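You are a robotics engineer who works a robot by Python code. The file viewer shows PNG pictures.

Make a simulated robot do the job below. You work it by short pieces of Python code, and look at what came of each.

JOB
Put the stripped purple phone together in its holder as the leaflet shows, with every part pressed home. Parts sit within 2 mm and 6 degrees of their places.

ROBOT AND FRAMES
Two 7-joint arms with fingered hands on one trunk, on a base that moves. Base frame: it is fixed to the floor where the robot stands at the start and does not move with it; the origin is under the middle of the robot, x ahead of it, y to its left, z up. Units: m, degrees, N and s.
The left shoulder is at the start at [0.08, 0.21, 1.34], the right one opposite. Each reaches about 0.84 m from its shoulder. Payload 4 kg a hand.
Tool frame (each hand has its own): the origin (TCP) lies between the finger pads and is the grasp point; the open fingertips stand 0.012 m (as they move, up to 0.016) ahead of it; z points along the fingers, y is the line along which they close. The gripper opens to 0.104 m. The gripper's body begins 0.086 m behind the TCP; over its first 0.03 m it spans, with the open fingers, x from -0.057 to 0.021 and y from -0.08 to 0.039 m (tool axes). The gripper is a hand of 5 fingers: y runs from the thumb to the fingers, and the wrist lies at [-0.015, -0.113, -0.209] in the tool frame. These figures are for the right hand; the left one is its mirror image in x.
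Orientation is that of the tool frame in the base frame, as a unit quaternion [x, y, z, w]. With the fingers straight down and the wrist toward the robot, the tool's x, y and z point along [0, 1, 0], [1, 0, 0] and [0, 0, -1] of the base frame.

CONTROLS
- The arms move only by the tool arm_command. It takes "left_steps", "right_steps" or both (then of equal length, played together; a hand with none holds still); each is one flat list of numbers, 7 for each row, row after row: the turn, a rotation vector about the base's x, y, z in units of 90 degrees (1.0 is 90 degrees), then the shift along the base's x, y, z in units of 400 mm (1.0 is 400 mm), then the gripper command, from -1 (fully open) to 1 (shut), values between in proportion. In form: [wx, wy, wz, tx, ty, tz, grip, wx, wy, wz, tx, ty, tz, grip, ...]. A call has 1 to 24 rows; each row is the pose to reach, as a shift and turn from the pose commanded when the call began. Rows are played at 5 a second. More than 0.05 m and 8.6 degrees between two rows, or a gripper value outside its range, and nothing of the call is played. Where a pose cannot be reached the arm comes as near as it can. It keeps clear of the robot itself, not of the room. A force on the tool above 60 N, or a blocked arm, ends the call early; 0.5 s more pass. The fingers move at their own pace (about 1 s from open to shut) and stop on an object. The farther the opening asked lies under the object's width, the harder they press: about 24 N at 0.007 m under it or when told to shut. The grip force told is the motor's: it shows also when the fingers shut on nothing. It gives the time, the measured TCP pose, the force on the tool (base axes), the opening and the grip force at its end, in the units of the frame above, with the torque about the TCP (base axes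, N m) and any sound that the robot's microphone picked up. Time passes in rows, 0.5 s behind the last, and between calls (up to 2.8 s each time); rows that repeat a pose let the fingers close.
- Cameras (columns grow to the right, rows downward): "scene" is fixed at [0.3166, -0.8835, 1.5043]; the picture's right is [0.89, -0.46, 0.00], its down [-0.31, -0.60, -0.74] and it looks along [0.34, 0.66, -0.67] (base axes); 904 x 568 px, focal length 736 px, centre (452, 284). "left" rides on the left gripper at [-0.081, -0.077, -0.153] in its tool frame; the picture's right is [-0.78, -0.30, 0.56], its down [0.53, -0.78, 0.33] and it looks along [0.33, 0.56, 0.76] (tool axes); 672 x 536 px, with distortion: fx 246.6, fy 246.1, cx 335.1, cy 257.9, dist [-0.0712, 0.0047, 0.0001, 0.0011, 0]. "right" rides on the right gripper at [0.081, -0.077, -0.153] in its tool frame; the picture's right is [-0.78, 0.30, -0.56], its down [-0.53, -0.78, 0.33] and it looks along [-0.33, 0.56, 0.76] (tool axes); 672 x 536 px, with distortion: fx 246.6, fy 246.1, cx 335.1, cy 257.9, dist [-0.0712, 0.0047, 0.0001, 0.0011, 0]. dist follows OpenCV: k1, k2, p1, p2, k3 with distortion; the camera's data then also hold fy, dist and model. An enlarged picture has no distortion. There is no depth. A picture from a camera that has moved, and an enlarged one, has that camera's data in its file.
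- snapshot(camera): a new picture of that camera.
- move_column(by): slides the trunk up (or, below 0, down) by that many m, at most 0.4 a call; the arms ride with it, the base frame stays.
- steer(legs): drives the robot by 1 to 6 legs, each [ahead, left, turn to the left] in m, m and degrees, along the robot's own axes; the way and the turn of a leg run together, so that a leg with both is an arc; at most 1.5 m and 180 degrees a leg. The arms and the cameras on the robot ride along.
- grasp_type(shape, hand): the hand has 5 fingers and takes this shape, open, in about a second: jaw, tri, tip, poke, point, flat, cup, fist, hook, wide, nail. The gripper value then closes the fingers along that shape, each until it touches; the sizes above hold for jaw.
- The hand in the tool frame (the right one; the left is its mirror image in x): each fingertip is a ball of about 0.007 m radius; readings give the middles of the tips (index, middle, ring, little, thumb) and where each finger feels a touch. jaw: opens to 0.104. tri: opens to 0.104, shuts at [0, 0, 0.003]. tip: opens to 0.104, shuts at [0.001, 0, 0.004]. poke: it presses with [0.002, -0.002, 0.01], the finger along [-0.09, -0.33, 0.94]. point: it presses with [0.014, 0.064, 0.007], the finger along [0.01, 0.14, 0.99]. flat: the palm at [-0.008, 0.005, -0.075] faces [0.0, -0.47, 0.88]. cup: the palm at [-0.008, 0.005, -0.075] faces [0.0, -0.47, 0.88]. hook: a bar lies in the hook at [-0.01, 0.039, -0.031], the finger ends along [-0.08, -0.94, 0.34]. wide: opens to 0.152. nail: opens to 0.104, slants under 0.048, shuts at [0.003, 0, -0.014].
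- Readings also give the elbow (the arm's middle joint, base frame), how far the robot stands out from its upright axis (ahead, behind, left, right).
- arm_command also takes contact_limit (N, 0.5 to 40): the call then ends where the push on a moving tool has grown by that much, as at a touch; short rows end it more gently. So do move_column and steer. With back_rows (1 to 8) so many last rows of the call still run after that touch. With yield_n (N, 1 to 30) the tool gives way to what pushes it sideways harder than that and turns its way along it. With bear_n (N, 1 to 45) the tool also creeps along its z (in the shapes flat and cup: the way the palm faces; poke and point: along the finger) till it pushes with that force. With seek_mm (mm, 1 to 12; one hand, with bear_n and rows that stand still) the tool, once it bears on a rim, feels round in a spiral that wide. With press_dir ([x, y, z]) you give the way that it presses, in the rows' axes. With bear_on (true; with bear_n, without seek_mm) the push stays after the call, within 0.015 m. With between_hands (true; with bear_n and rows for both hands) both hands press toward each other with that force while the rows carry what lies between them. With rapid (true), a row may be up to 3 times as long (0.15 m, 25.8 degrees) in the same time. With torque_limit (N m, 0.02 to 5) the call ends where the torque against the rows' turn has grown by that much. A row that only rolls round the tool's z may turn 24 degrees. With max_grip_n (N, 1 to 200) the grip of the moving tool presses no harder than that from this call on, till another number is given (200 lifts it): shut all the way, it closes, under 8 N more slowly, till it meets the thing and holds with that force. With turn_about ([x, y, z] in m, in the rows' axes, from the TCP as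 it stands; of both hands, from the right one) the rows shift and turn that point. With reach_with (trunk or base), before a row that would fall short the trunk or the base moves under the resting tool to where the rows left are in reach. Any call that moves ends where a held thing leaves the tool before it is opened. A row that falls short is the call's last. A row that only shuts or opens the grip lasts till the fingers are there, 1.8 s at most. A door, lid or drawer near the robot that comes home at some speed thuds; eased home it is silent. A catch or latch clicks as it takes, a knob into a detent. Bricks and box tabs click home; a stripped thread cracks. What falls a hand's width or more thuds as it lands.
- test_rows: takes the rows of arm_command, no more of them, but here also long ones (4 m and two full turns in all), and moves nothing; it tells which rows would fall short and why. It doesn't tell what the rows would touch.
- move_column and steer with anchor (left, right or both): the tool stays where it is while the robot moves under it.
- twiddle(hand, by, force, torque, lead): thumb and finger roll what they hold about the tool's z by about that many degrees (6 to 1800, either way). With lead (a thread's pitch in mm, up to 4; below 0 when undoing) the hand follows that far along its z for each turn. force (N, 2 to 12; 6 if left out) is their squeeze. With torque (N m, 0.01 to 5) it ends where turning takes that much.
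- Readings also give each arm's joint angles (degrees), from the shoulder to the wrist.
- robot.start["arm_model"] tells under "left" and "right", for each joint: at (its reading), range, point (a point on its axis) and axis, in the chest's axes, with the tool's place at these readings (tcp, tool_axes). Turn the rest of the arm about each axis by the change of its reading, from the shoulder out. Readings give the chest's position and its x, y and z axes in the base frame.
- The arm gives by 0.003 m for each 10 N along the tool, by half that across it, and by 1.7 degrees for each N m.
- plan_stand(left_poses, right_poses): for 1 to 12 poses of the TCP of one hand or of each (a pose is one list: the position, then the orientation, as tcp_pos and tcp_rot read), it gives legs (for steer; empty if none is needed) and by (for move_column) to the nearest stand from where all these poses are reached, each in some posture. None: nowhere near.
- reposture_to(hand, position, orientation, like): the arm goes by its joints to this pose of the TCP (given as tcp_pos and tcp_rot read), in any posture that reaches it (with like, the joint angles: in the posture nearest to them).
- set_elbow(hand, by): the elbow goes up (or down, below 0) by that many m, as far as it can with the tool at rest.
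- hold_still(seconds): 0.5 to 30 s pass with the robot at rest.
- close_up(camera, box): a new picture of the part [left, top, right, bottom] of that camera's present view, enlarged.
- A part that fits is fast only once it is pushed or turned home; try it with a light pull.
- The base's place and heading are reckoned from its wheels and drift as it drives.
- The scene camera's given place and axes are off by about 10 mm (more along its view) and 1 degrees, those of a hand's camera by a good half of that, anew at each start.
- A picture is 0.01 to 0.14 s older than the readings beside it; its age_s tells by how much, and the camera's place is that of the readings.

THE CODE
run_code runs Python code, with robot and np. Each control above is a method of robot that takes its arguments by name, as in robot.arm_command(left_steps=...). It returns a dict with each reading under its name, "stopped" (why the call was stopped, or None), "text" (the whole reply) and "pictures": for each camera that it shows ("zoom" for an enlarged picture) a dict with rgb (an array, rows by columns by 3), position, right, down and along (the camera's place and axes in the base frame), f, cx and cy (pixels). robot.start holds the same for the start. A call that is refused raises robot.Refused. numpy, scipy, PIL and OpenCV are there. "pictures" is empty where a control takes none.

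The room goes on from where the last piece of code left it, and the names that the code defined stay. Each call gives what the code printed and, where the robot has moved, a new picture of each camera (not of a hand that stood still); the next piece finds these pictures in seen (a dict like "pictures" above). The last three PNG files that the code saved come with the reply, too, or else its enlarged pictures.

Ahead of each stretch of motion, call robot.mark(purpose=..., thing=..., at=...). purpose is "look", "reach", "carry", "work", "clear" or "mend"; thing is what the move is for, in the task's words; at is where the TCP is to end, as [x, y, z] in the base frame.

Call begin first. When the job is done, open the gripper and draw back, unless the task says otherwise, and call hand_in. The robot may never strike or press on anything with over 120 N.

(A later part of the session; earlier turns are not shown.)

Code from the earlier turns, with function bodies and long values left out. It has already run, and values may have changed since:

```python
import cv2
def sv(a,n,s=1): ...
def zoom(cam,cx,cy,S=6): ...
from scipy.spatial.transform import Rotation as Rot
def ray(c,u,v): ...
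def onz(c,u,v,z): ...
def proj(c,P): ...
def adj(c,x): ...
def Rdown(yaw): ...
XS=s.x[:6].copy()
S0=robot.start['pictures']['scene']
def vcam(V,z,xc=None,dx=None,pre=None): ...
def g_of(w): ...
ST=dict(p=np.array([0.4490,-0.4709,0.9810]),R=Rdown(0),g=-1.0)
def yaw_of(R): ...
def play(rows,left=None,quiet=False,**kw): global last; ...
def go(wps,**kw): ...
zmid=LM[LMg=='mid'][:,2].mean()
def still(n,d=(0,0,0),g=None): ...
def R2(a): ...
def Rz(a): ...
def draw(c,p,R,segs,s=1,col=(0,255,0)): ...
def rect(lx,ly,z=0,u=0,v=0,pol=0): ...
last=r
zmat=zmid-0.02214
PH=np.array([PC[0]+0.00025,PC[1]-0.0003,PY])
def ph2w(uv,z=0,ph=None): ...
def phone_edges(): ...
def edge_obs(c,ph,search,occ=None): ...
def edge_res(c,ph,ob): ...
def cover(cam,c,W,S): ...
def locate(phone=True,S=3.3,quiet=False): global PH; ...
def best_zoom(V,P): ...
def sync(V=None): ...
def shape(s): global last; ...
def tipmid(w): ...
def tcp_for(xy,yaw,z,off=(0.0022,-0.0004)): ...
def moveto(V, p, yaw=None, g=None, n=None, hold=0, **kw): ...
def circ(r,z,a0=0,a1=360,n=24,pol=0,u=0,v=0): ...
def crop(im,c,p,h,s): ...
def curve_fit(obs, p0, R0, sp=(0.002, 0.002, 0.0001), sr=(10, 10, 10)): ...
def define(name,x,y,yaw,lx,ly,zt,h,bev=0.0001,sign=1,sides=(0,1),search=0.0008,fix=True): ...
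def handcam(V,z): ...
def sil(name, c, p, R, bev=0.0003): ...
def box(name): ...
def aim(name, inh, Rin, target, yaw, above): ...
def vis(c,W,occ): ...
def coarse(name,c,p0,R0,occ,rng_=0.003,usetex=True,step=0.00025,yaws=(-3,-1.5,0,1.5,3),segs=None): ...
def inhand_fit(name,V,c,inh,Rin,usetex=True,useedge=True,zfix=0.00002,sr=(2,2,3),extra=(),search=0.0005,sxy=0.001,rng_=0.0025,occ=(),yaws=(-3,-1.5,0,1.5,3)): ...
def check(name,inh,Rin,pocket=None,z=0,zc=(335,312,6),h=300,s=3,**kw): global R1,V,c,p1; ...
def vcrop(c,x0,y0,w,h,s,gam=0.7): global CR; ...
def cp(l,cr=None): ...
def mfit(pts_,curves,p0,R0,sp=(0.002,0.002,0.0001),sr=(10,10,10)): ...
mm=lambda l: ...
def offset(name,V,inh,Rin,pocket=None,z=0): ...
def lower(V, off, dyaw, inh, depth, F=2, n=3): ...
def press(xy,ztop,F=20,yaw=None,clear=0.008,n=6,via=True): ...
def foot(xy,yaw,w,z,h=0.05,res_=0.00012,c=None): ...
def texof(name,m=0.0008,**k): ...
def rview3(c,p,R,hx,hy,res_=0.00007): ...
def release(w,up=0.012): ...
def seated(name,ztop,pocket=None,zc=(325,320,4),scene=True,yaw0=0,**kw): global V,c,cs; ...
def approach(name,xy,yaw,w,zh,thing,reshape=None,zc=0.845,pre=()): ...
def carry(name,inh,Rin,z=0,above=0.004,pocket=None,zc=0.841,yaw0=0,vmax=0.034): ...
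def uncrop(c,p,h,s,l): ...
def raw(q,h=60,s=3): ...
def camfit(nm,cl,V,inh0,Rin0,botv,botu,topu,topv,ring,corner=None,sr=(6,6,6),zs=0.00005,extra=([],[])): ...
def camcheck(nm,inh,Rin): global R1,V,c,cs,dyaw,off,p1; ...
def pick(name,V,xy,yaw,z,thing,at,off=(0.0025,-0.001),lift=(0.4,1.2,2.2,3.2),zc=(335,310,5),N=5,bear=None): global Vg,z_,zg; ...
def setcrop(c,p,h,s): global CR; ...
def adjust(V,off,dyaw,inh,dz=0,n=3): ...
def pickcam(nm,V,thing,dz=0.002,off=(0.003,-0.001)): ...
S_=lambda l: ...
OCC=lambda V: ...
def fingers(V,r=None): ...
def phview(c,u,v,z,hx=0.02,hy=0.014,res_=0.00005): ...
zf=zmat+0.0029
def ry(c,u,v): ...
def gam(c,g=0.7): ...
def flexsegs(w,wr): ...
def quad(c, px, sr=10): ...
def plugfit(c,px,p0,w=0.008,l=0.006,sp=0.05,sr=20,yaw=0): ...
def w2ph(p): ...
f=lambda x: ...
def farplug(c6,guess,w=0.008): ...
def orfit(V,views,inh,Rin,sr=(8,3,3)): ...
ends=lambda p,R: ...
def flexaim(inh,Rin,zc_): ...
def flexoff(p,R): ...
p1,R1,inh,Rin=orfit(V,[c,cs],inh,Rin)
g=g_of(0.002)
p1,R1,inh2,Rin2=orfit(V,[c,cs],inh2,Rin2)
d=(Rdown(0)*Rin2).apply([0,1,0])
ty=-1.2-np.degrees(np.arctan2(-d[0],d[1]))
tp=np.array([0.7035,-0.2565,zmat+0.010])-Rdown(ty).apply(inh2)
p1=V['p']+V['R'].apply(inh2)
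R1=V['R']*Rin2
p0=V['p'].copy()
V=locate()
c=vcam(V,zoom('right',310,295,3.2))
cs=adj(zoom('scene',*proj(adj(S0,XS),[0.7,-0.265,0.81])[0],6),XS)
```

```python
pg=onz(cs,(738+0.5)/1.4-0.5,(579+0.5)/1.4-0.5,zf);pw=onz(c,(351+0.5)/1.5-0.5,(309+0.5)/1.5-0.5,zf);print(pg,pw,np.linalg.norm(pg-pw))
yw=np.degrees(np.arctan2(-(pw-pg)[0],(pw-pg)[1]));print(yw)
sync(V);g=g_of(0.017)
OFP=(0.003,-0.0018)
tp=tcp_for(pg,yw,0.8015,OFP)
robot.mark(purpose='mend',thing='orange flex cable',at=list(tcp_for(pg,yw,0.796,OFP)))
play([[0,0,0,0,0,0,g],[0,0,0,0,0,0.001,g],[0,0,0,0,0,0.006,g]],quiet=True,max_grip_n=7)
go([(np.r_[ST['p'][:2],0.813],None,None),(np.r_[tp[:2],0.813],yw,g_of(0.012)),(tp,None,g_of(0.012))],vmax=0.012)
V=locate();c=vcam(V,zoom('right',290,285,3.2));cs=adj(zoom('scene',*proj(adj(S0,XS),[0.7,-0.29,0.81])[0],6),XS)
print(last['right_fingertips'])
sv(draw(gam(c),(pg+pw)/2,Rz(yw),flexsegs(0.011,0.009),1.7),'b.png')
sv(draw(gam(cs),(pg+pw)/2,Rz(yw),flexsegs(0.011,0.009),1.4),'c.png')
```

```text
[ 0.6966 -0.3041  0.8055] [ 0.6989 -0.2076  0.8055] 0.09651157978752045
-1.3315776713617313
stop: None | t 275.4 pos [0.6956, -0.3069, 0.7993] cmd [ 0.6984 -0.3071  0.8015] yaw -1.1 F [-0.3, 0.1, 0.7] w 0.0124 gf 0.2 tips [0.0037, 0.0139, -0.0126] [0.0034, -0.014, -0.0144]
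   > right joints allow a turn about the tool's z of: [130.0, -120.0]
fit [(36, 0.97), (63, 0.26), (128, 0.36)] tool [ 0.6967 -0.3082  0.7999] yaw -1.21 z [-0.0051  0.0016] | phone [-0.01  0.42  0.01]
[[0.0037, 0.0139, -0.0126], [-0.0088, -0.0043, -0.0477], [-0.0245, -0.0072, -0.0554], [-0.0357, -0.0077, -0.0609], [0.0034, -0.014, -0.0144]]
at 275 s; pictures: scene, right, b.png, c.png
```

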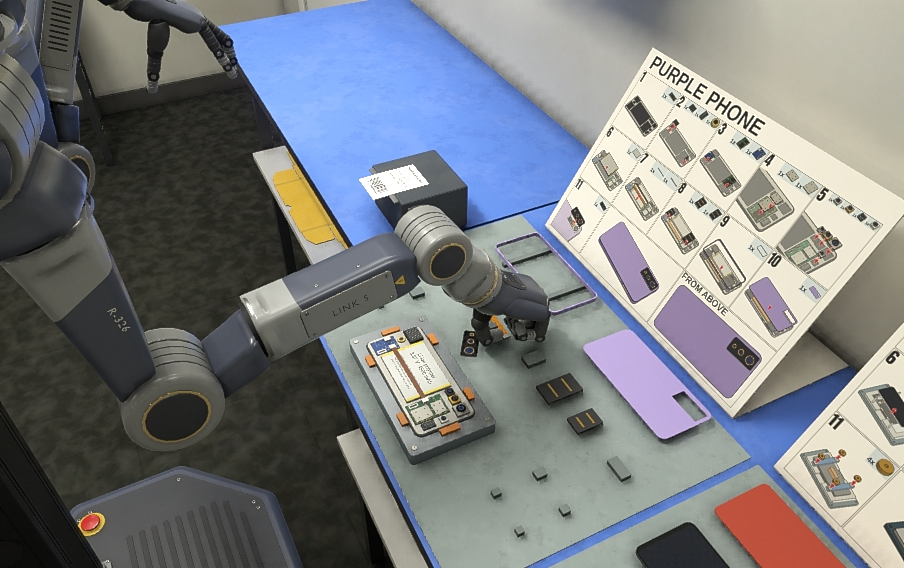

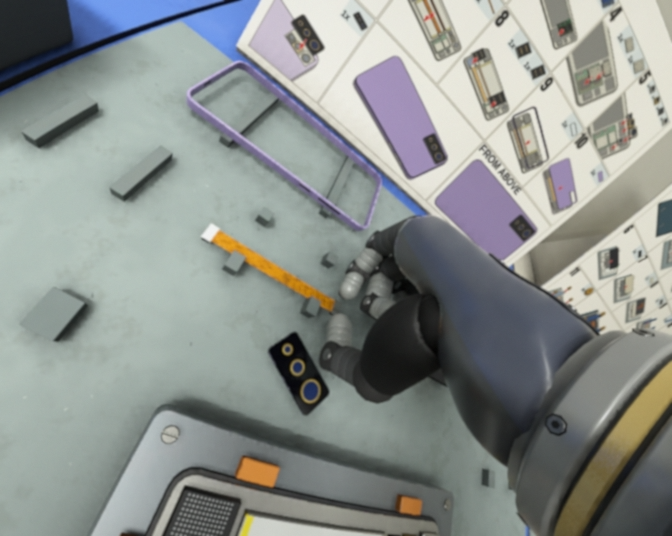

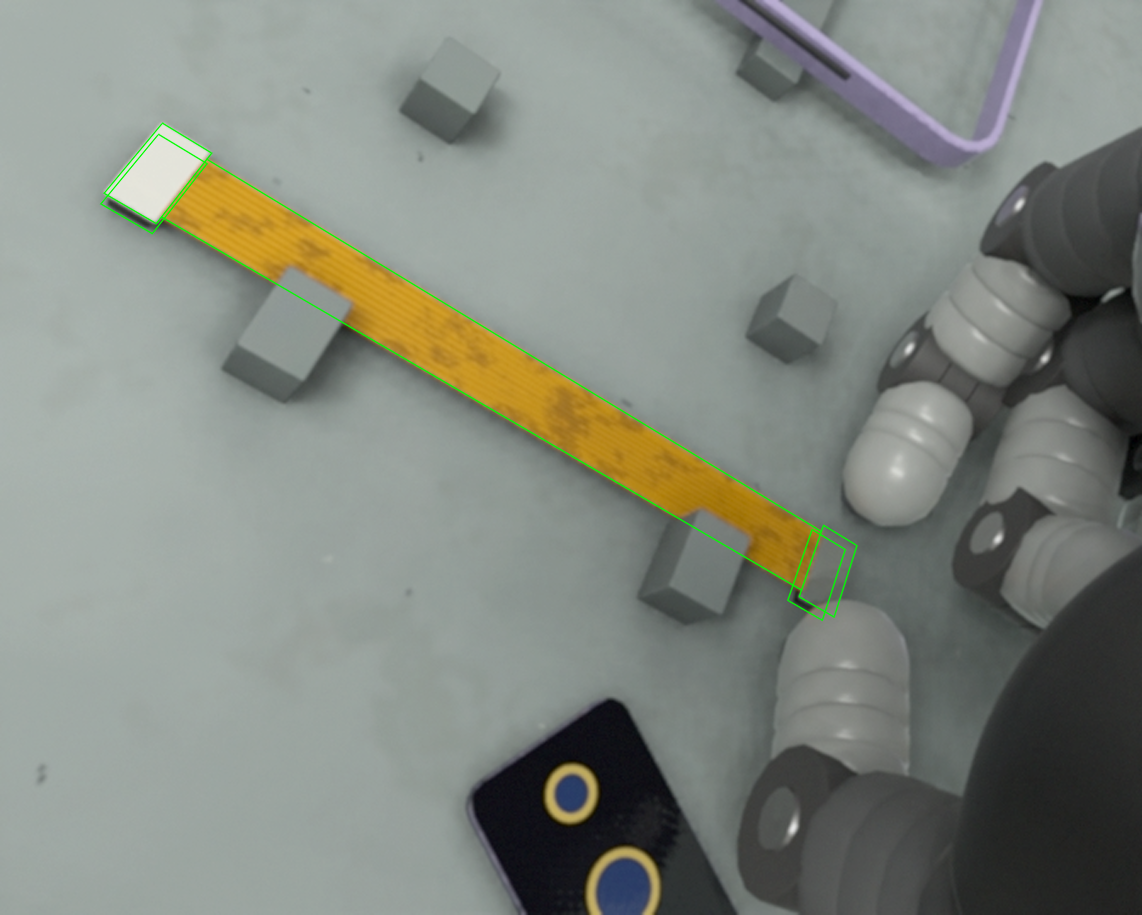

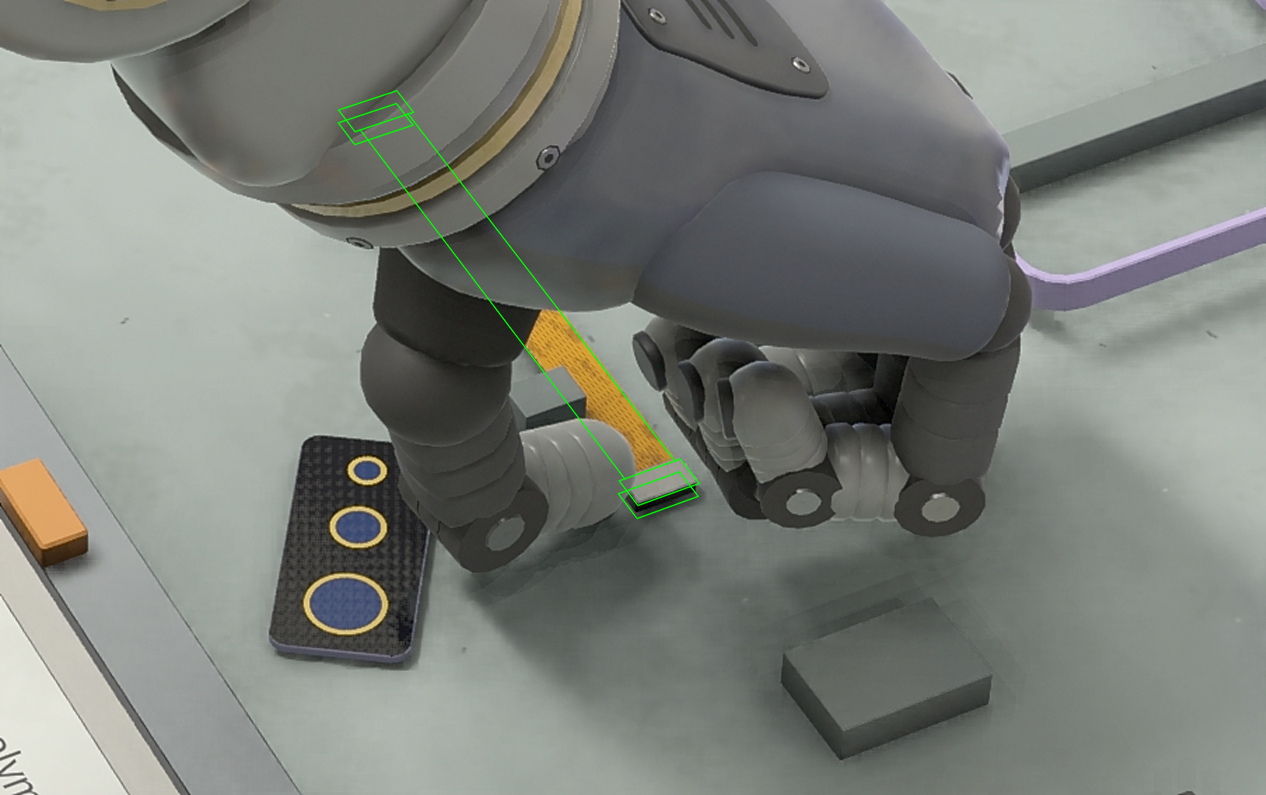

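```python
moveto(V,tcp_for(pg,yw,0.7960,(0.0032,-0.0022)),n=2,hold=1)
play(still(1,g=1),max_grip_n=7)
Vg=locate();sync(Vg)
robot.mark(purpose='carry',thing='orange flex cable',at=list(ph2w([-0.0225,-0.0425],-0.004)[0]))
go([(Vg['p']+[0.002,0,0.008],None,1),(np.r_[Vg['p'][:2]+[0.002,0],0.83],None,1),(np.r_[Vg['p'][:2]+[-0.01,-0.004],0.848],None,1)],vmax=0.009)
V=locate();c=vcam(V,zoom('right',275,275,3.2));c6=vcam(V,zoom('right',225,232,6))
inh=Vg['R'].inv().apply((pg+pw)/2-Vg['p']);Rin=Vg['R'].inv()*Rz(yw)
sv(draw(gam(c),V['p']+V['R'].apply(inh),V['R']*Rin,flexsegs(0.011,0.009),2),'a.png')
```

```text
stop: None | t 276.1 pos [0.6991, -0.3053, 0.7967] cmd [ 0.6988 -0.3074  0.796 ] yaw -1.1 F [0.4, 0.7, 0.7] w 0.0123 gf 0.0 tips [0.0037, 0.0139, -0.0126] [0.0034, -0.014, -0.0144]
   > right joints allow a turn about the tool's z of: [120.0, -110.0]
stop: None | t 277.2 pos [0.699, -0.3056, 0.7966] cmd [ 0.6988 -0.3074  0.796 ] yaw -1.1 F [0.3, 0.2, 1.1] w 0.0058 gf 7.3 tips [0.0041, 0.0086, -0.0126] [0.0033, -0.0124, -0.0148]
   > right_mean force: [-0.04, 0.0, 0.39]
   > right_touch: [[0.0021, 0.0039, -0.0072], -, -, -, [0.0004, -0.0076, -0.009]]
   > right joints allow a turn about the tool's z of: [120.0, -110.0]
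fit [(36, 0.52), (19, 2.41), (128, 0.4)] tool [ 0.6991 -0.3071  0.7959] yaw -1.19 z [-0.0071  0.0016] | phone [-0.01  0.43  0.  ]
stop: None | t 279.3 pos [0.689, -0.3084, 0.8487] cmd [ 0.6891 -0.3111  0.848 ] yaw -1.1 F [0.2, -0.1, 1.0] w 0.0053 gf 6.7 tips [0.0041, 0.0086, -0.0126] [0.0033, -0.0124, -0.0148]
   > right_touch: [[0.0013, 0.0036, -0.0078], -, -, -, [0.0006, -0.0061, -0.0083]]
   > right joints allow a turn about the tool's z of: [150.0, -140.0]
fit [(48, 0.57), (95, 0.18), (128, 0.37)] tool [ 0.6888 -0.3108  0.8476] yaw -1.17 z [-0.0044  0.0009] | phone [-0.    0.44  0.03]
at 279 s; pictures: scene, right, a.png
```

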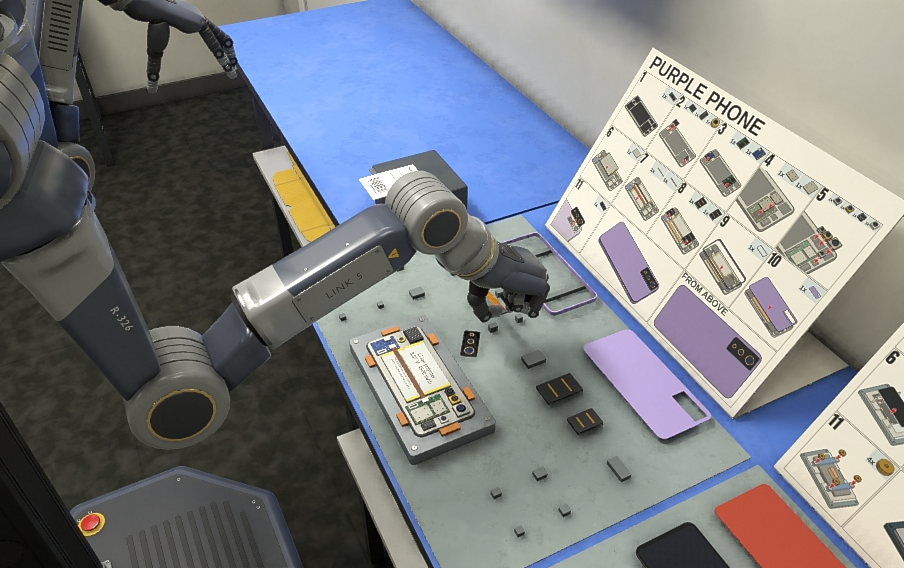

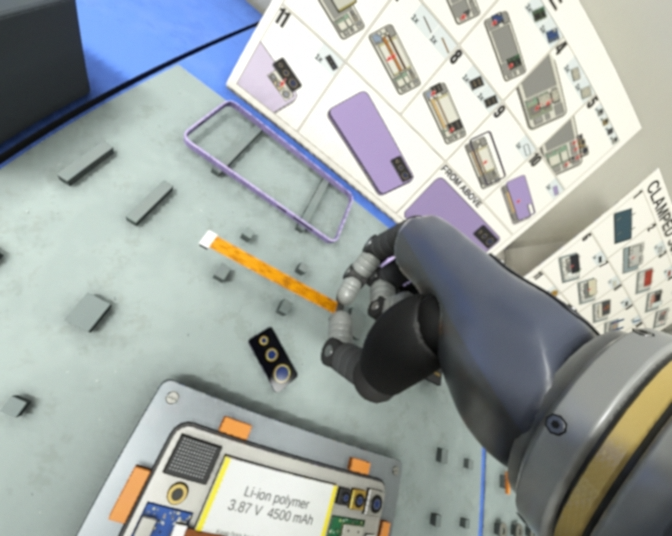

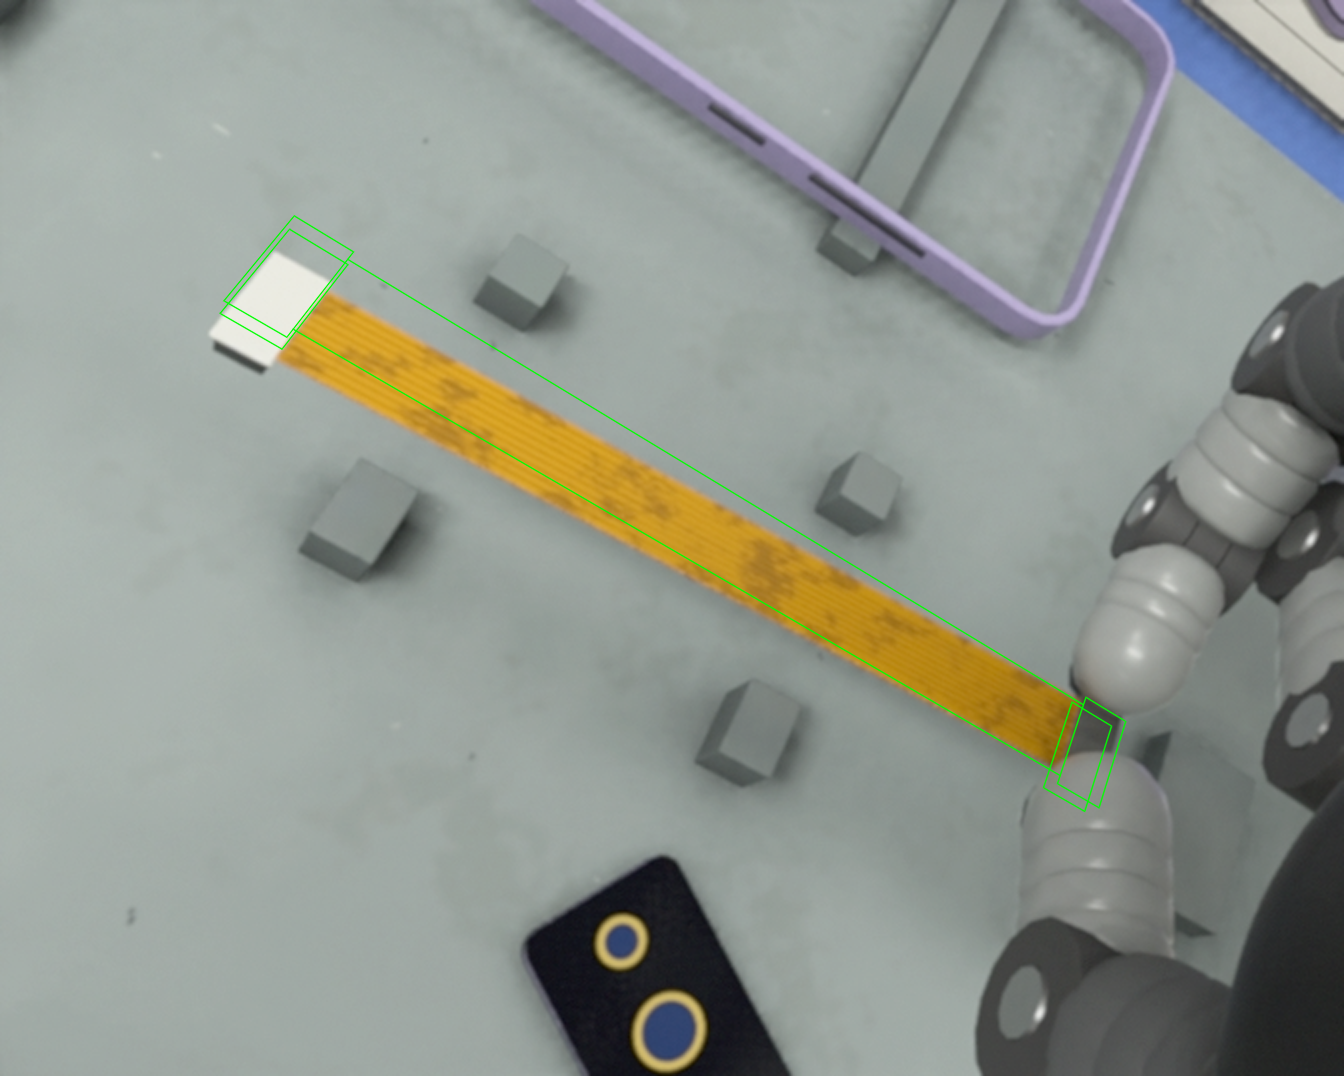

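```python
def conv(c_from,c_to,px,s):
    out=[]
    for u,v in px:
        o,d=ray(c_from,(u+0.5)/s-0.5,(v+0.5)/s-0.5);out.append(proj(c_to,o+d*0.15)[0])
    return np.array(out)
q=quad(c6,conv(c,c6,[(275,251),(333,285),(270,367),(209,333)],2))
nin=inh+Rin.apply([0,-0.04825,0])+[0,0.0004,0];near=V['p']+V['R'].apply(nin)
pf,Rf=plugfit(c6,q,near+[0,0.096,-0.005],w=0.011);print(nin,pf-near,np.linalg.norm(pf-near),Rf.as_euler('zyx',degrees=True))
drop=float(np.clip(near[2]-pf[2],0,0.02));pf=onz(c6,*proj(c6,pf)[0],near[2]-drop)
fin=V['R'].inv().apply(pf-V['p']);fguess=q
t1=ph2w([-0.024,-0.0392])[0];t2=ph2w([-0.024,0.0571])[0]
dv=V['R'].apply(fin-nin);dy=np.degrees(np.arctan2((t2-t1)[1],(t2-t1)[0])-np.arctan2(dv[1],dv[0]));print(dy,drop)
ty=yaw_of(V['R'])+dy;tp=np.r_[t1[:2]-Rdown(ty).apply(nin)[:2],zmid+0.007+max(drop,0.004)+nin[2]];print(tp,ty)
assert abs(dy)<6 and drop<0.016
sync(V)
go([(np.r_[tp[:2]+[0.015,0.004],0.845],ty,1),(np.r_[tp[:2],0.838],None,1),(tp,None,1)],vmax=0.02)
V=locate();c6=vcam(V,zoom('right',225,232,6));c=vcam(V,zoom('right',335,305,6))
sv(draw(c6,ph2w([-0.024,0.0571],0.0036)[0],Rz(PH[2]),box('o2'),1.6),'a.png')
pn=V['p']+V['R'].apply(nin);print(w2ph(pn))
cs=adj(zoom('scene',*proj(adj(S0,XS),pn)[0],6),XS)
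sv(np.hstack([crop(draw(gam(c),pn,Rz(PH[2]),box('o1'),4),c,pn,350,4),crop(draw(gam(cs),pn,Rz(PH[2]),box('o1'),5),cs,pn,350,5)]),'b.png')
q=quad(c6,fguess);pf,Rf=plugfit(c6,q,ph2w([-0.024,0.0571],0.007)[0],w=0.011);print(w2ph(pf),Rf.as_euler('zyx',degrees=True))
```

```text
sd [0.3 0.1 0.7 0.8 0.7 0.2] res [-0.15 -0.02  0.14  0.03 -0.12 -0.01  0.12  0.  ]
[ 0.003  -0.0022 -0.0097] [ 0.0022  0.0971 -0.0093] 0.09755806111326197 [-1.0473 -1.4633 -4.8142]
0.04095948913187942 0.009322113444793723
[ 0.5335 -0.3714  0.8314] -1.1318211040752013
stop: None | t 281.8 pos [0.533, -0.3696, 0.8323] cmd [ 0.5335 -0.3714  0.8314] yaw -1.1 F [-0.2, -0.2, 1.0] w 0.0053 gf 6.8 tips [0.0041, 0.0086, -0.0126] [0.0033, -0.0124, -0.0148]
   > right_touch: [[0.0011, 0.0038, -0.0079], -, -, -, [0.0004, -0.0068, -0.0081]]
   > right joints allow a turn about the tool's z of: [90.0, -210.0]
fit [(64, 0.84), (90, 0.56), (51, 0.5)] tool [ 0.5336 -0.3711  0.8319] yaw -1.14 z [-0.0066  0.003 ] | phone [-0.01  0.18 -0.01]
[-23.7702 -38.7147  16.8369]
sd [0.3 0.1 0.6 0.7 0.6 0.2] res [ 0.79 -1.2  -0.7   1.19  0.61 -1.31 -0.69  1.32]
[-25.6845  57.7033  11.5213] [ -1.6409  -2.2929 -12.0692]
at 282 s; pictures: scene, right, a.png, b.png
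```

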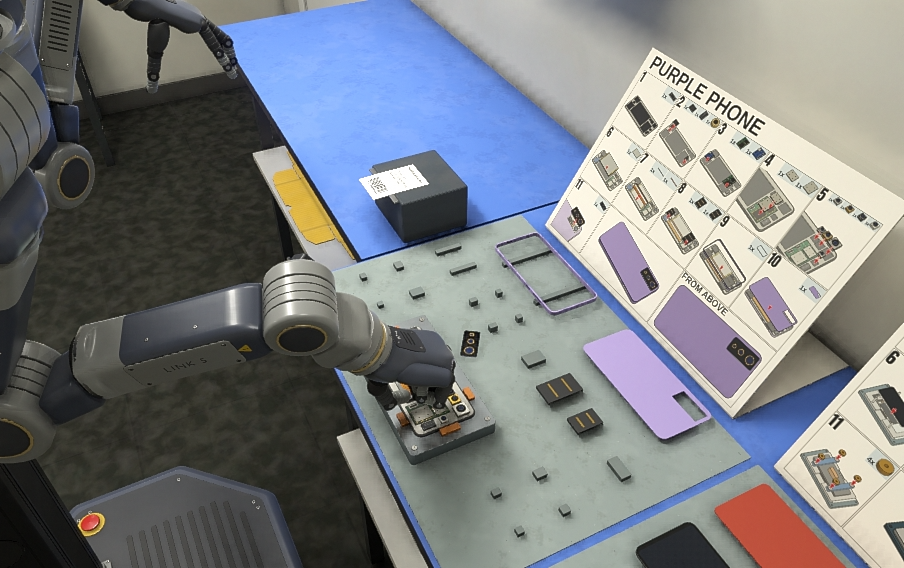

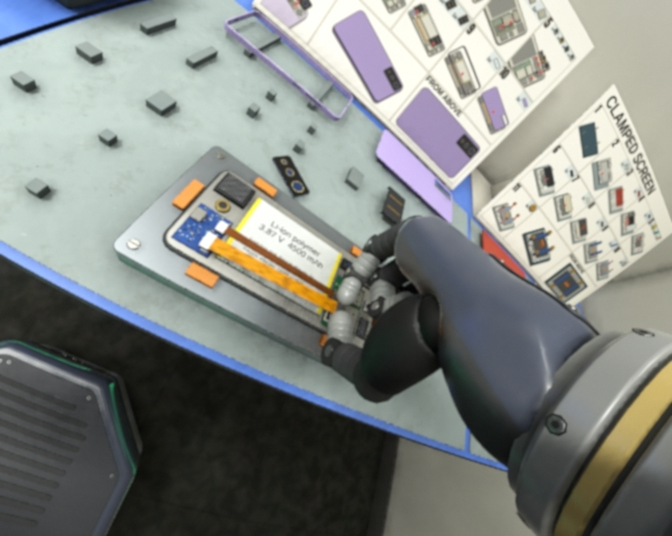

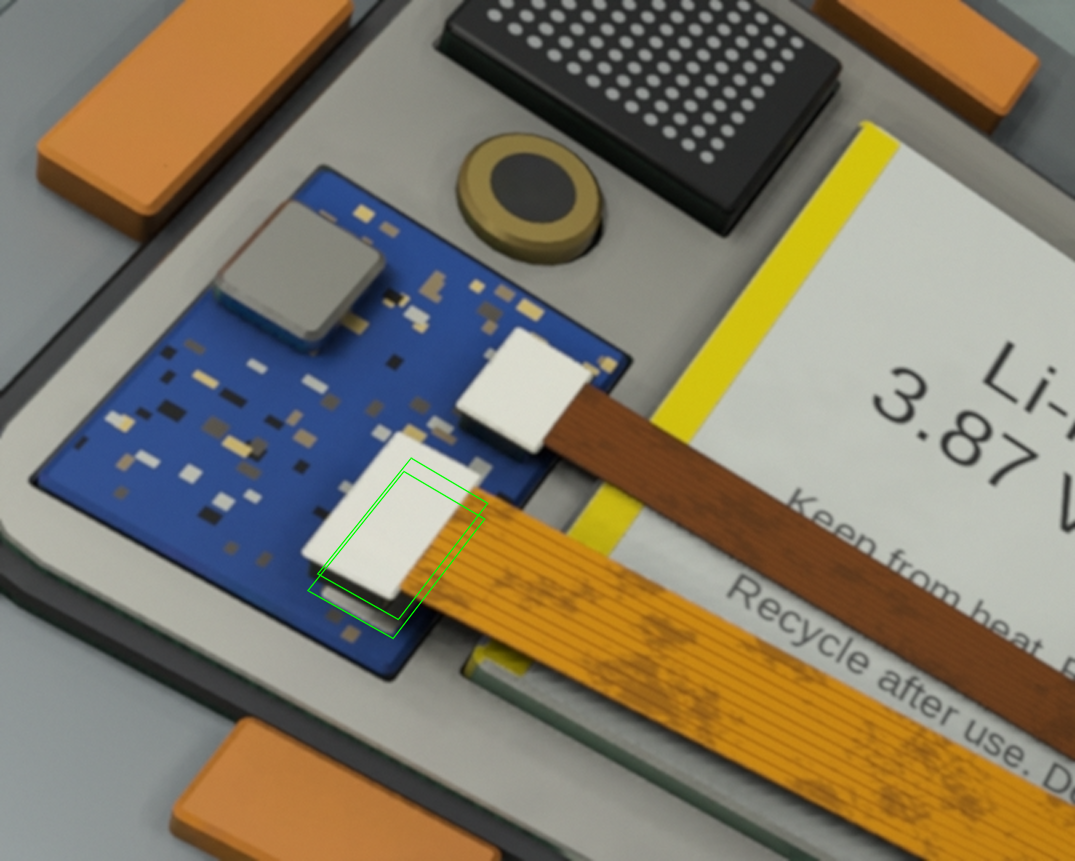

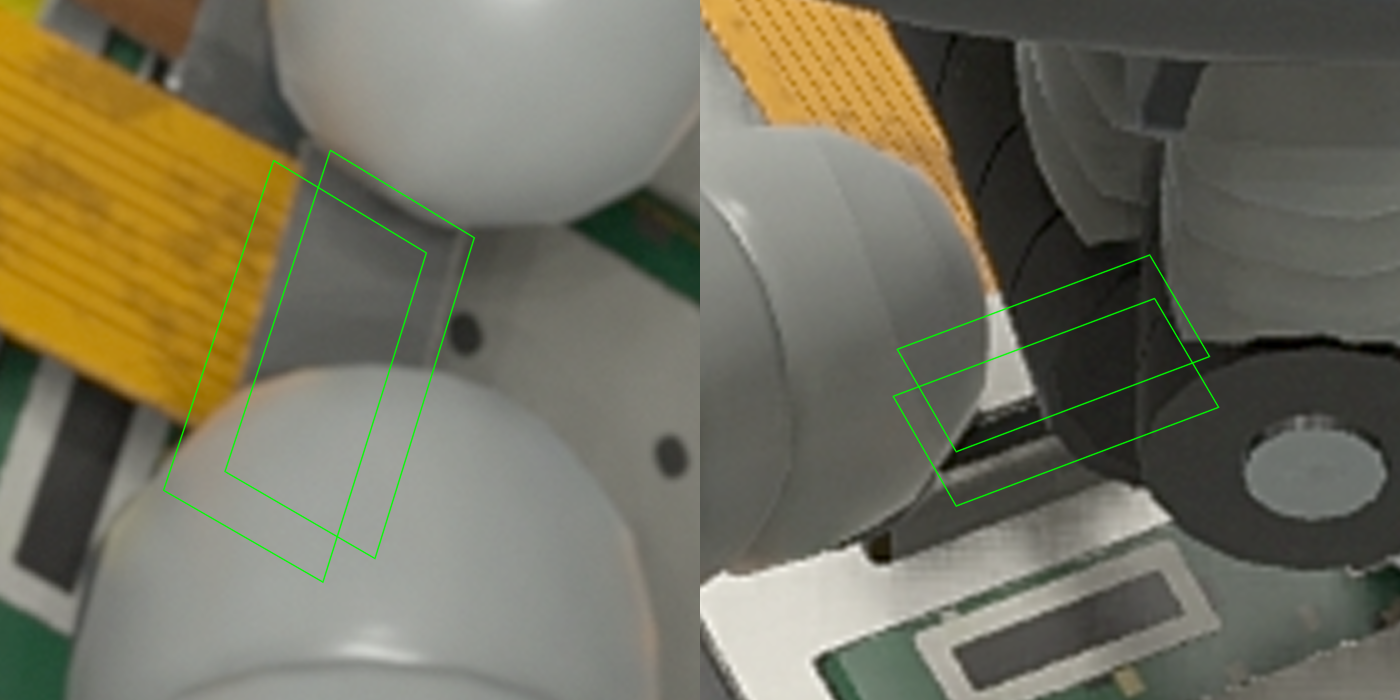

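```python
nin=nin+[0.0008,0,-0.0002]
adjust(V,np.r_[R2(PH[2])@[0.0002,0.0013],0],0,nin,dz=-0.0092,n=4)
V=locate();c6=vcam(V,zoom('right',225,232,6));c=vcam(V,zoom('right',335,305,6))
sv(draw(c6,ph2w([-0.024,0.0571],0.0048)[0],Rz(PH[2]),rect(0.011,0.006),1.6),'a.png')
pn=V['p']+V['R'].apply(nin);print(w2ph(pn))
cs=adj(zoom('scene',*proj(adj(S0,XS),pn)[0],6),XS)
sv(np.hstack([crop(draw(gam(c),pn,Rz(PH[2]),box('o1'),4),c,pn,350,4),crop(draw(gam(cs),pn,Rz(PH[2]),box('o1'),5),cs,pn,350,5)]),'b.png')
```

```text
stop: None | t 283.0 pos [0.533, -0.3718, 0.8231] cmd [ 0.5334 -0.3724  0.8227] yaw -1.1 F [0.0, -0.1, 0.7] w 0.0049 gf 7.2 tips [0.0041, 0.0086, -0.0126] [0.0023, -0.0119, -0.0152]
   > right_touch: [[0.0006, 0.0044, -0.0084], -, -, -, [0.0016, -0.0074, -0.008]]
   > right joints allow a turn about the tool's z of: [100.0, -210.0]
fit [(64, 0.76), (103, 0.38), (54, 0.64)] tool [ 0.5342 -0.3731  0.8223] yaw -1.13 z [-0.0068  0.0021] | phone [-0.01  0.2  -0.01]
[-23.142  -39.9111   7.4337]
at 283 s; pictures: scene, right, a.png, b.png
```

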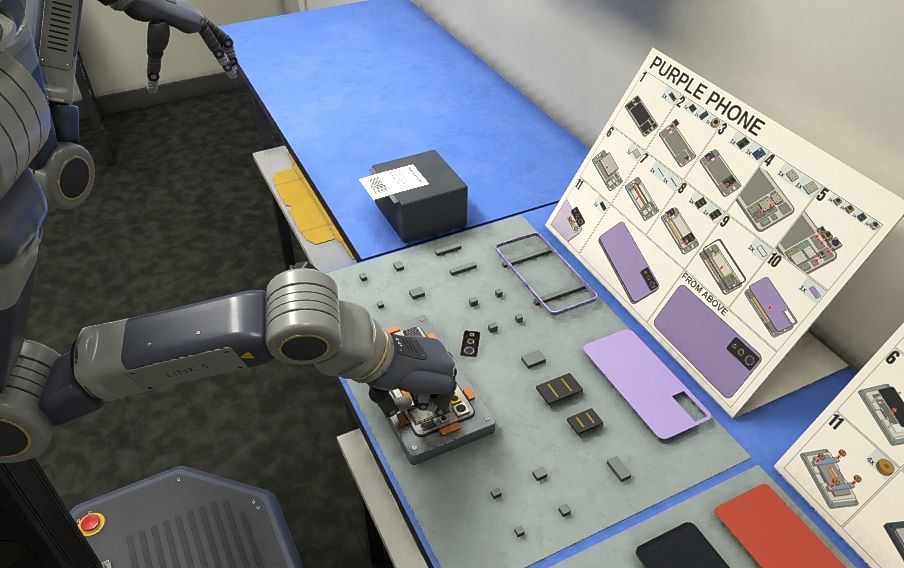

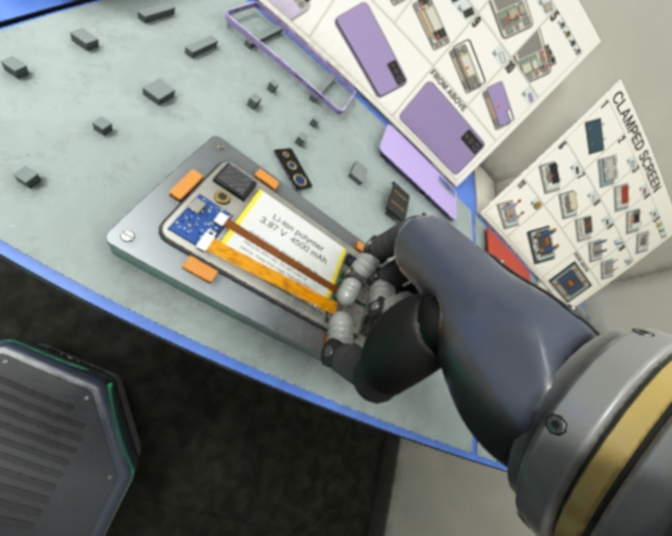

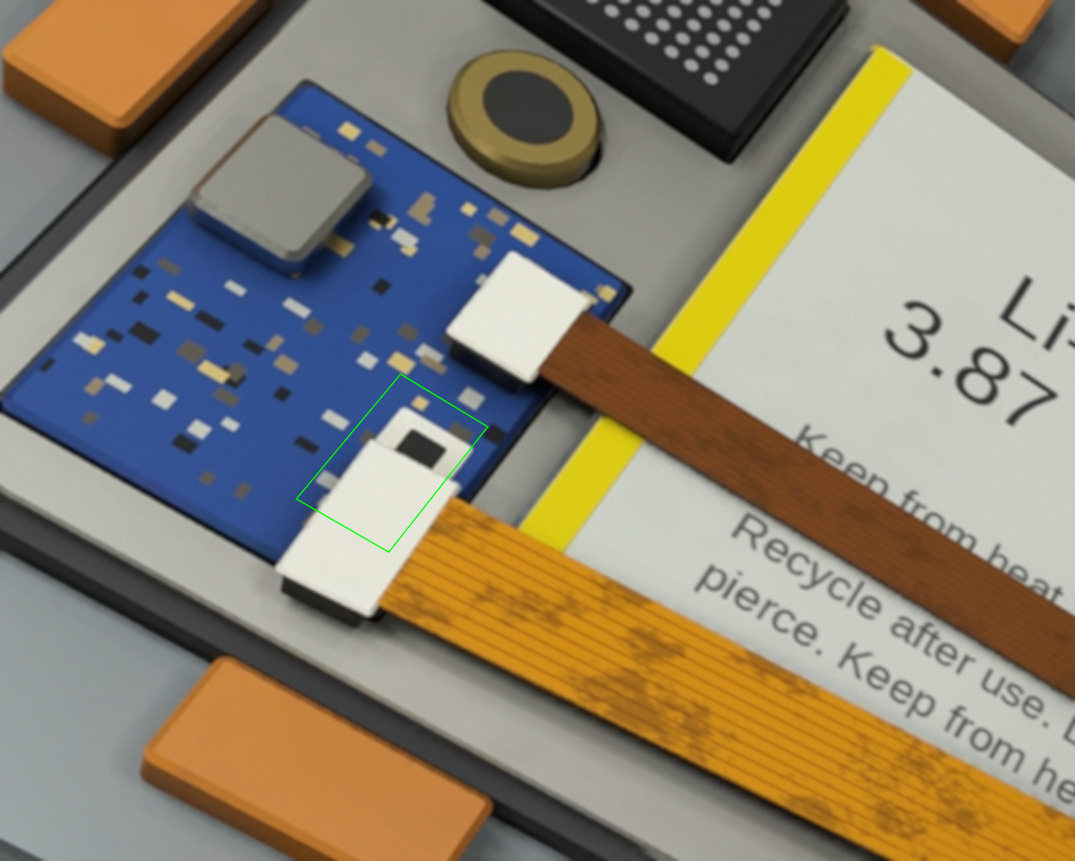

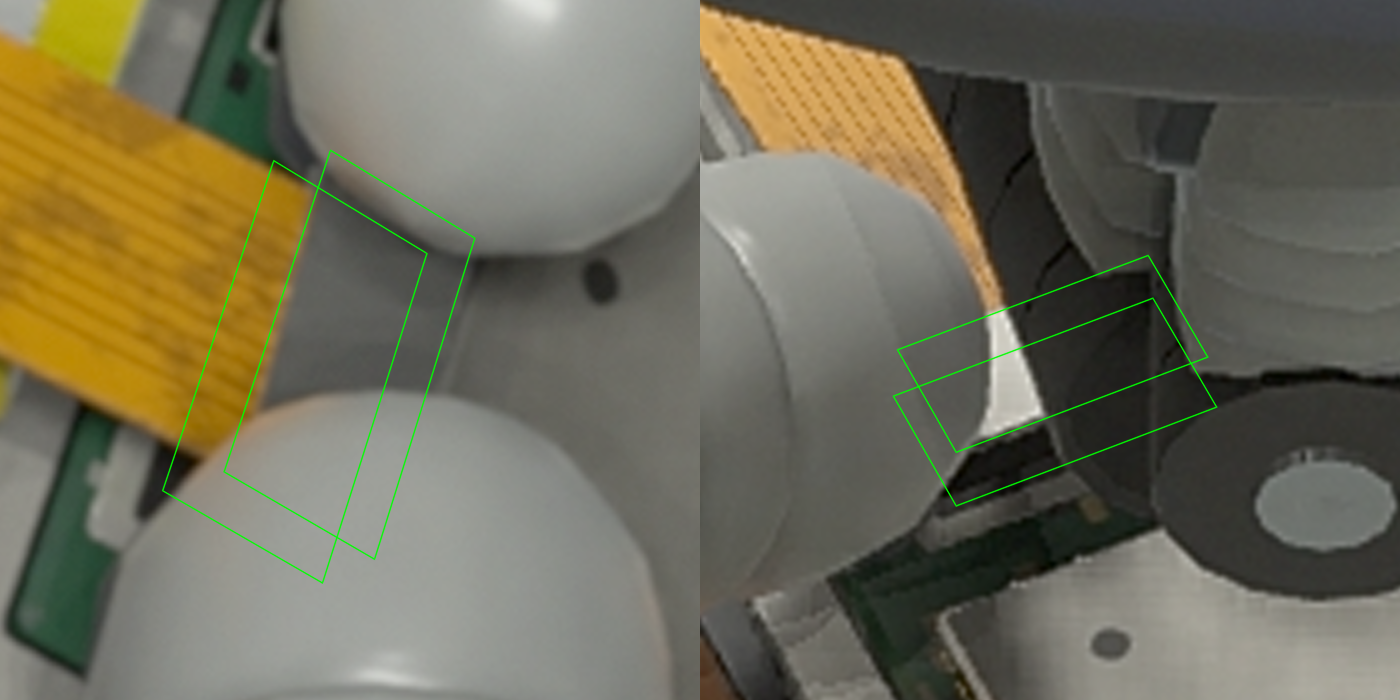

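```python
q=quad(c6,(np.array([(371,440),(461,488),(371,616),(277,570)])+0.5)/1.6-0.5);pf,Rf=plugfit(c6,q,ph2w([-0.028,0.0571],0.005)[0],w=0.011);print(w2ph(pf),Rf.as_euler('zyx',degrees=True))
uf=w2ph(onz(c6,*proj(c6,pf)[0],zmid+0.004));un=w2ph(pn)+[-0.3,-0.2,0]
dn=np.array([-24,-39.2])-un[:2];df=np.array([-24,57.1])-uf[:2];dyw=-np.degrees((df[0]-dn[0])/96.5);print(dn,df,dyw)
d=np.r_[R2(PH[2])@np.array([dn[0],(df[1]+dn[1])/2])/1000,0]
sync(V);Rr=Rz(dyw);a=V['R'].apply(nin);dd=d[:2]+(a-Rr.apply(a))[:2];w=np.array([0,0,np.radians(dyw)])
play([[*(w*k),*(dd*k),z,1] for k,z in((0.1,0.002),(0.6,0.0025),(1,0.002),(1,0.0005),(1,-0.0003))])
V=locate();c6=vcam(V,zoom('right',225,232,6));c=vcam(V,zoom('right',335,305,6))
sv(draw(c6,ph2w([-0.024,0.0571],0.0048)[0],Rz(PH[2]),rect(0.011,0.006),1.6),'a.png')
pn=V['p']+V['R'].apply(nin);print(w2ph(pn))
cs=adj(zoom('scene',*proj(adj(S0,XS),pn)[0],6),XS)
sv(np.hstack([crop(draw(gam(c),pn,Rz(PH[2]),box('o1'),4),c,pn,350,4),crop(draw(gam(cs),pn,Rz(PH[2]),box('o1'),5),cs,pn,350,5)]),'b.png')
```

```text
sd [0.3 0.1 0.6 0.8 0.7 0.2] res [-0.18  0.05  0.17 -0.04 -0.14  0.06  0.15 -0.07]
[-26.8543  56.4709   0.5305] [ 0.9616 -1.7996 -2.9539]
[-0.558   0.9111] [4.348  1.0615] -2.9128433124813413
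stop: None | t 284.1 pos [0.5326, -0.3709, 0.8227] cmd [ 0.5335 -0.3722  0.822 ] yaw -4.0 F [0.0, 0.0, -0.3] w 0.0049 gf 6.4 tips [0.0041, 0.0086, -0.0126] [0.0023, -0.0119, -0.0152]
   > right_touch: [[0.001, 0.0032, -0.0072], -, -, -, [0.0012, -0.0064, -0.0081]]
   > right joints allow a turn about the tool's z of: [90.0, -220.0]
fit [(58, 0.77), (58, 0.53), (59, 0.52)] tool [ 0.5329 -0.372   0.8222] yaw -3.86 z [-0.0084  0.0027] | phone [-0.02  0.18  0.01]
[-24.2541 -38.7579   7.2997]
at 284 s; pictures: scene, a.png, b.png
```

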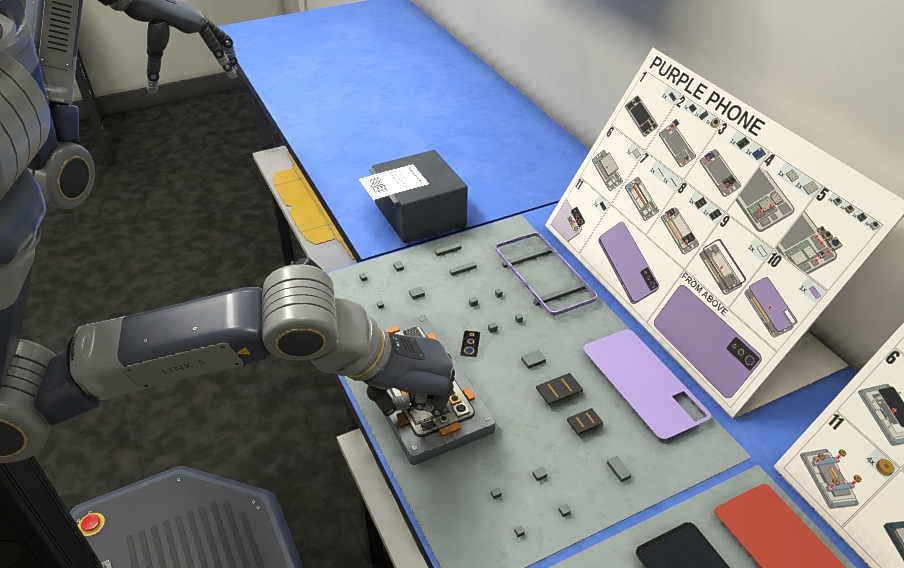

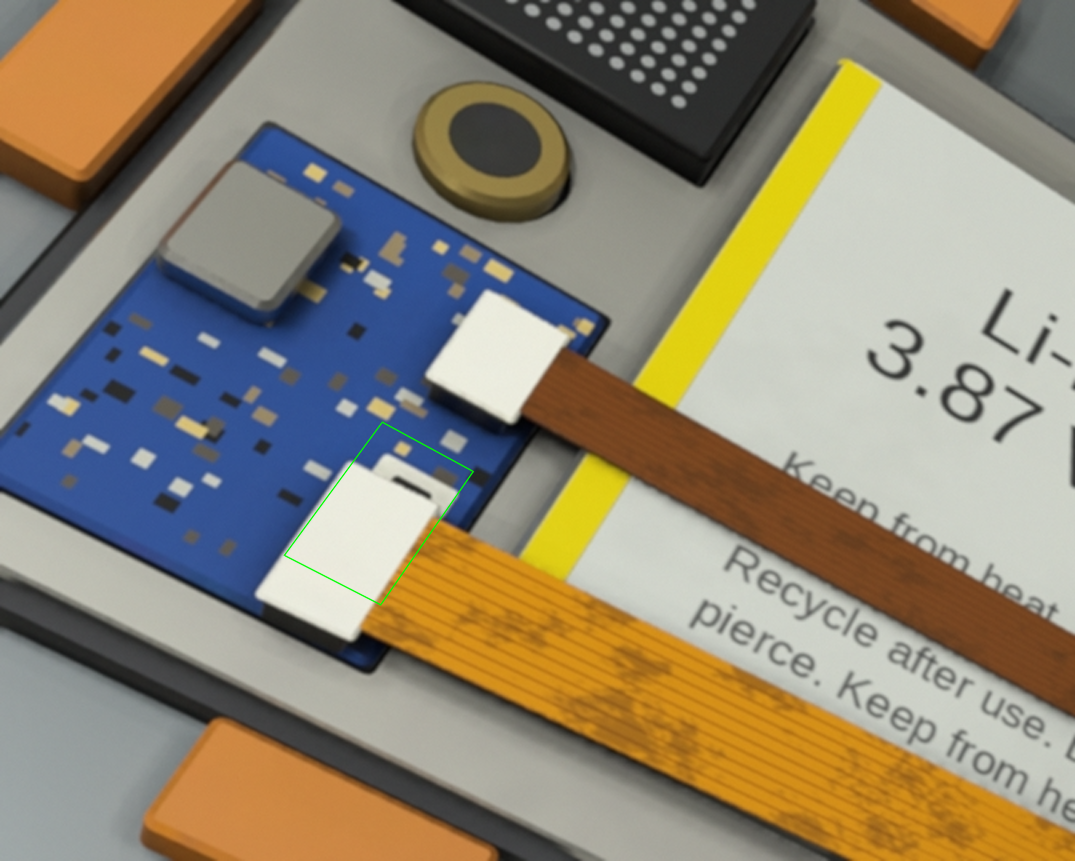

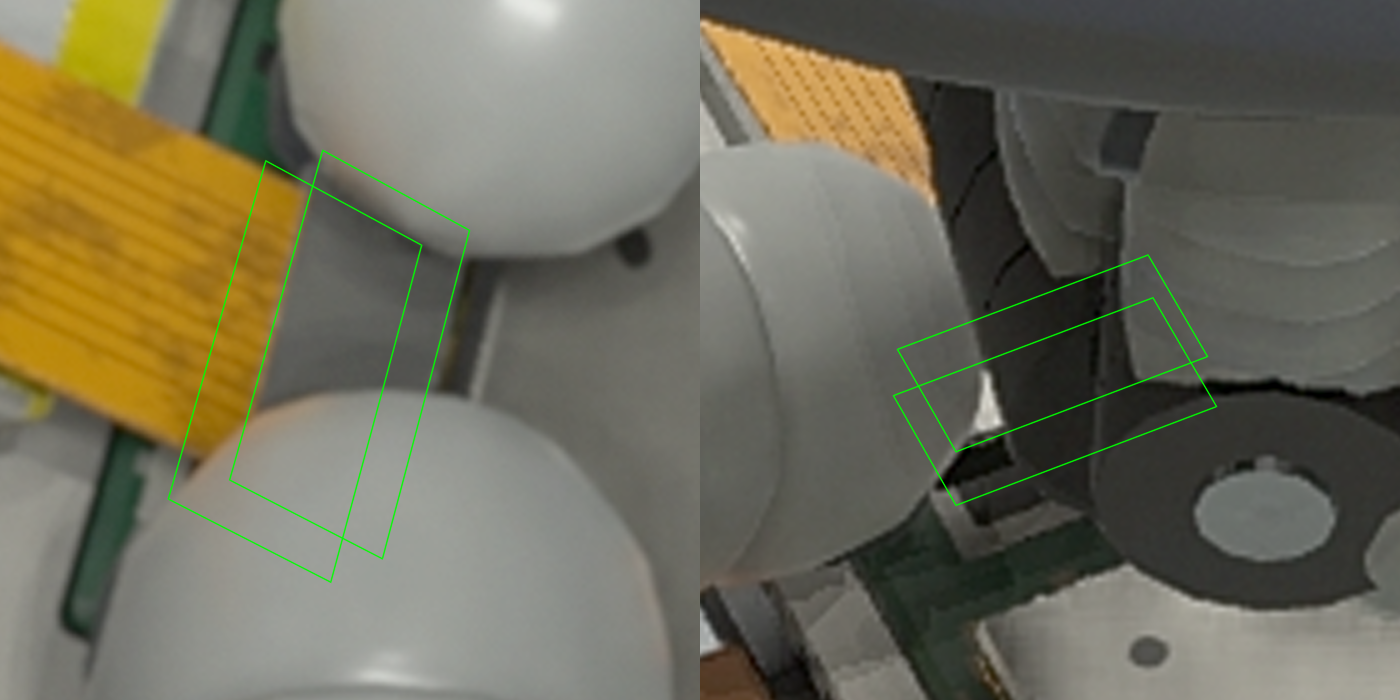

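```python
def orcheck(guess=None):
    global V,c6,c,cs,pn
    V=locate();c6=vcam(V,zoom('right',225,232,6));c=vcam(V,zoom('right',335,305,6))
    sv(draw(c6,ph2w([-0.024,0.0571],0.0038)[0],Rz(PH[2]),rect(0.011,0.006),1.6),'a.png')
    pn=V['p']+V['R'].apply(nin);print(w2ph(pn))
    cs=adj(zoom('scene',*proj(adj(S0,XS),pn)[0],6),XS)
    sv(np.hstack([crop(draw(gam(c),pn,Rz(PH[2]),box('o1'),4),c,pn,350,4),crop(draw(gam(cs),pn,Rz(PH[2]),box('o1'),5),cs,pn,350,5)]),'b.png')
q=quad(c6,(np.array([(351,461),(441,507),(353,641),(256,594)])+0.5)/1.6-0.5);pf,Rf=plugfit(c6,q,ph2w([-0.028,0.0571],0.005)[0],w=0.011);print(w2ph(pf),Rf.as_euler('zyx',degrees=True))
uf=w2ph(onz(c6,*proj(c6,pf)[0],zmid+0.0038));un=w2ph(pn)+[-0.3,-0.1,0]
dn=np.array([-24,-39.2])-un[:2];df=np.array([-24,57.1])-uf[:2];dyw=-np.degrees((df[0]-dn[0])/96.5)-0.2;print(dn,df,dyw)
d=np.r_[R2(PH[2])@np.array([dn[0],(df[1]+dn[1])/2])/1000,0]
adjust(V,-d,-dyw,nin,dz=-0.0005,n=3)
orcheck()
```

```text
sd [0.3 0.1 0.6 0.8 0.7 0.2] res [ 0.24 -0.34 -0.21  0.35  0.19 -0.39 -0.22  0.39]
[-25.7642  57.7502   1.3131] [-0.395  -0.816  -4.8564]
[ 0.5541 -0.3421] [ 2.8096 -0.389 ] -1.5392198674723967
stop: None | t 285.2 pos [0.5332, -0.3709, 0.8224] cmd [ 0.5333 -0.3724  0.8217] yaw -5.4 F [-0.1, -0.1, 0.9] w 0.0046 gf 6.9 tips [0.0041, 0.0086, -0.0126] [0.0023, -0.0119, -0.0152]
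   > right_touch: [[0.0023, 0.0038, -0.007], -, -, -, [0.0016, -0.0069, -0.0085]]
   > right joints allow a turn about the tool's z of: [90.0, -220.0]
fit [(60, 0.78), (96, 0.34), (57, 0.55)] tool [ 0.5336 -0.3722  0.8215] yaw -5.37 z [-0.0021  0.0045] | phone [-0.25  0.2  -0.13]
[-23.1921 -38.9518   6.6495]
at 285 s; pictures: scene, a.png, b.png
```

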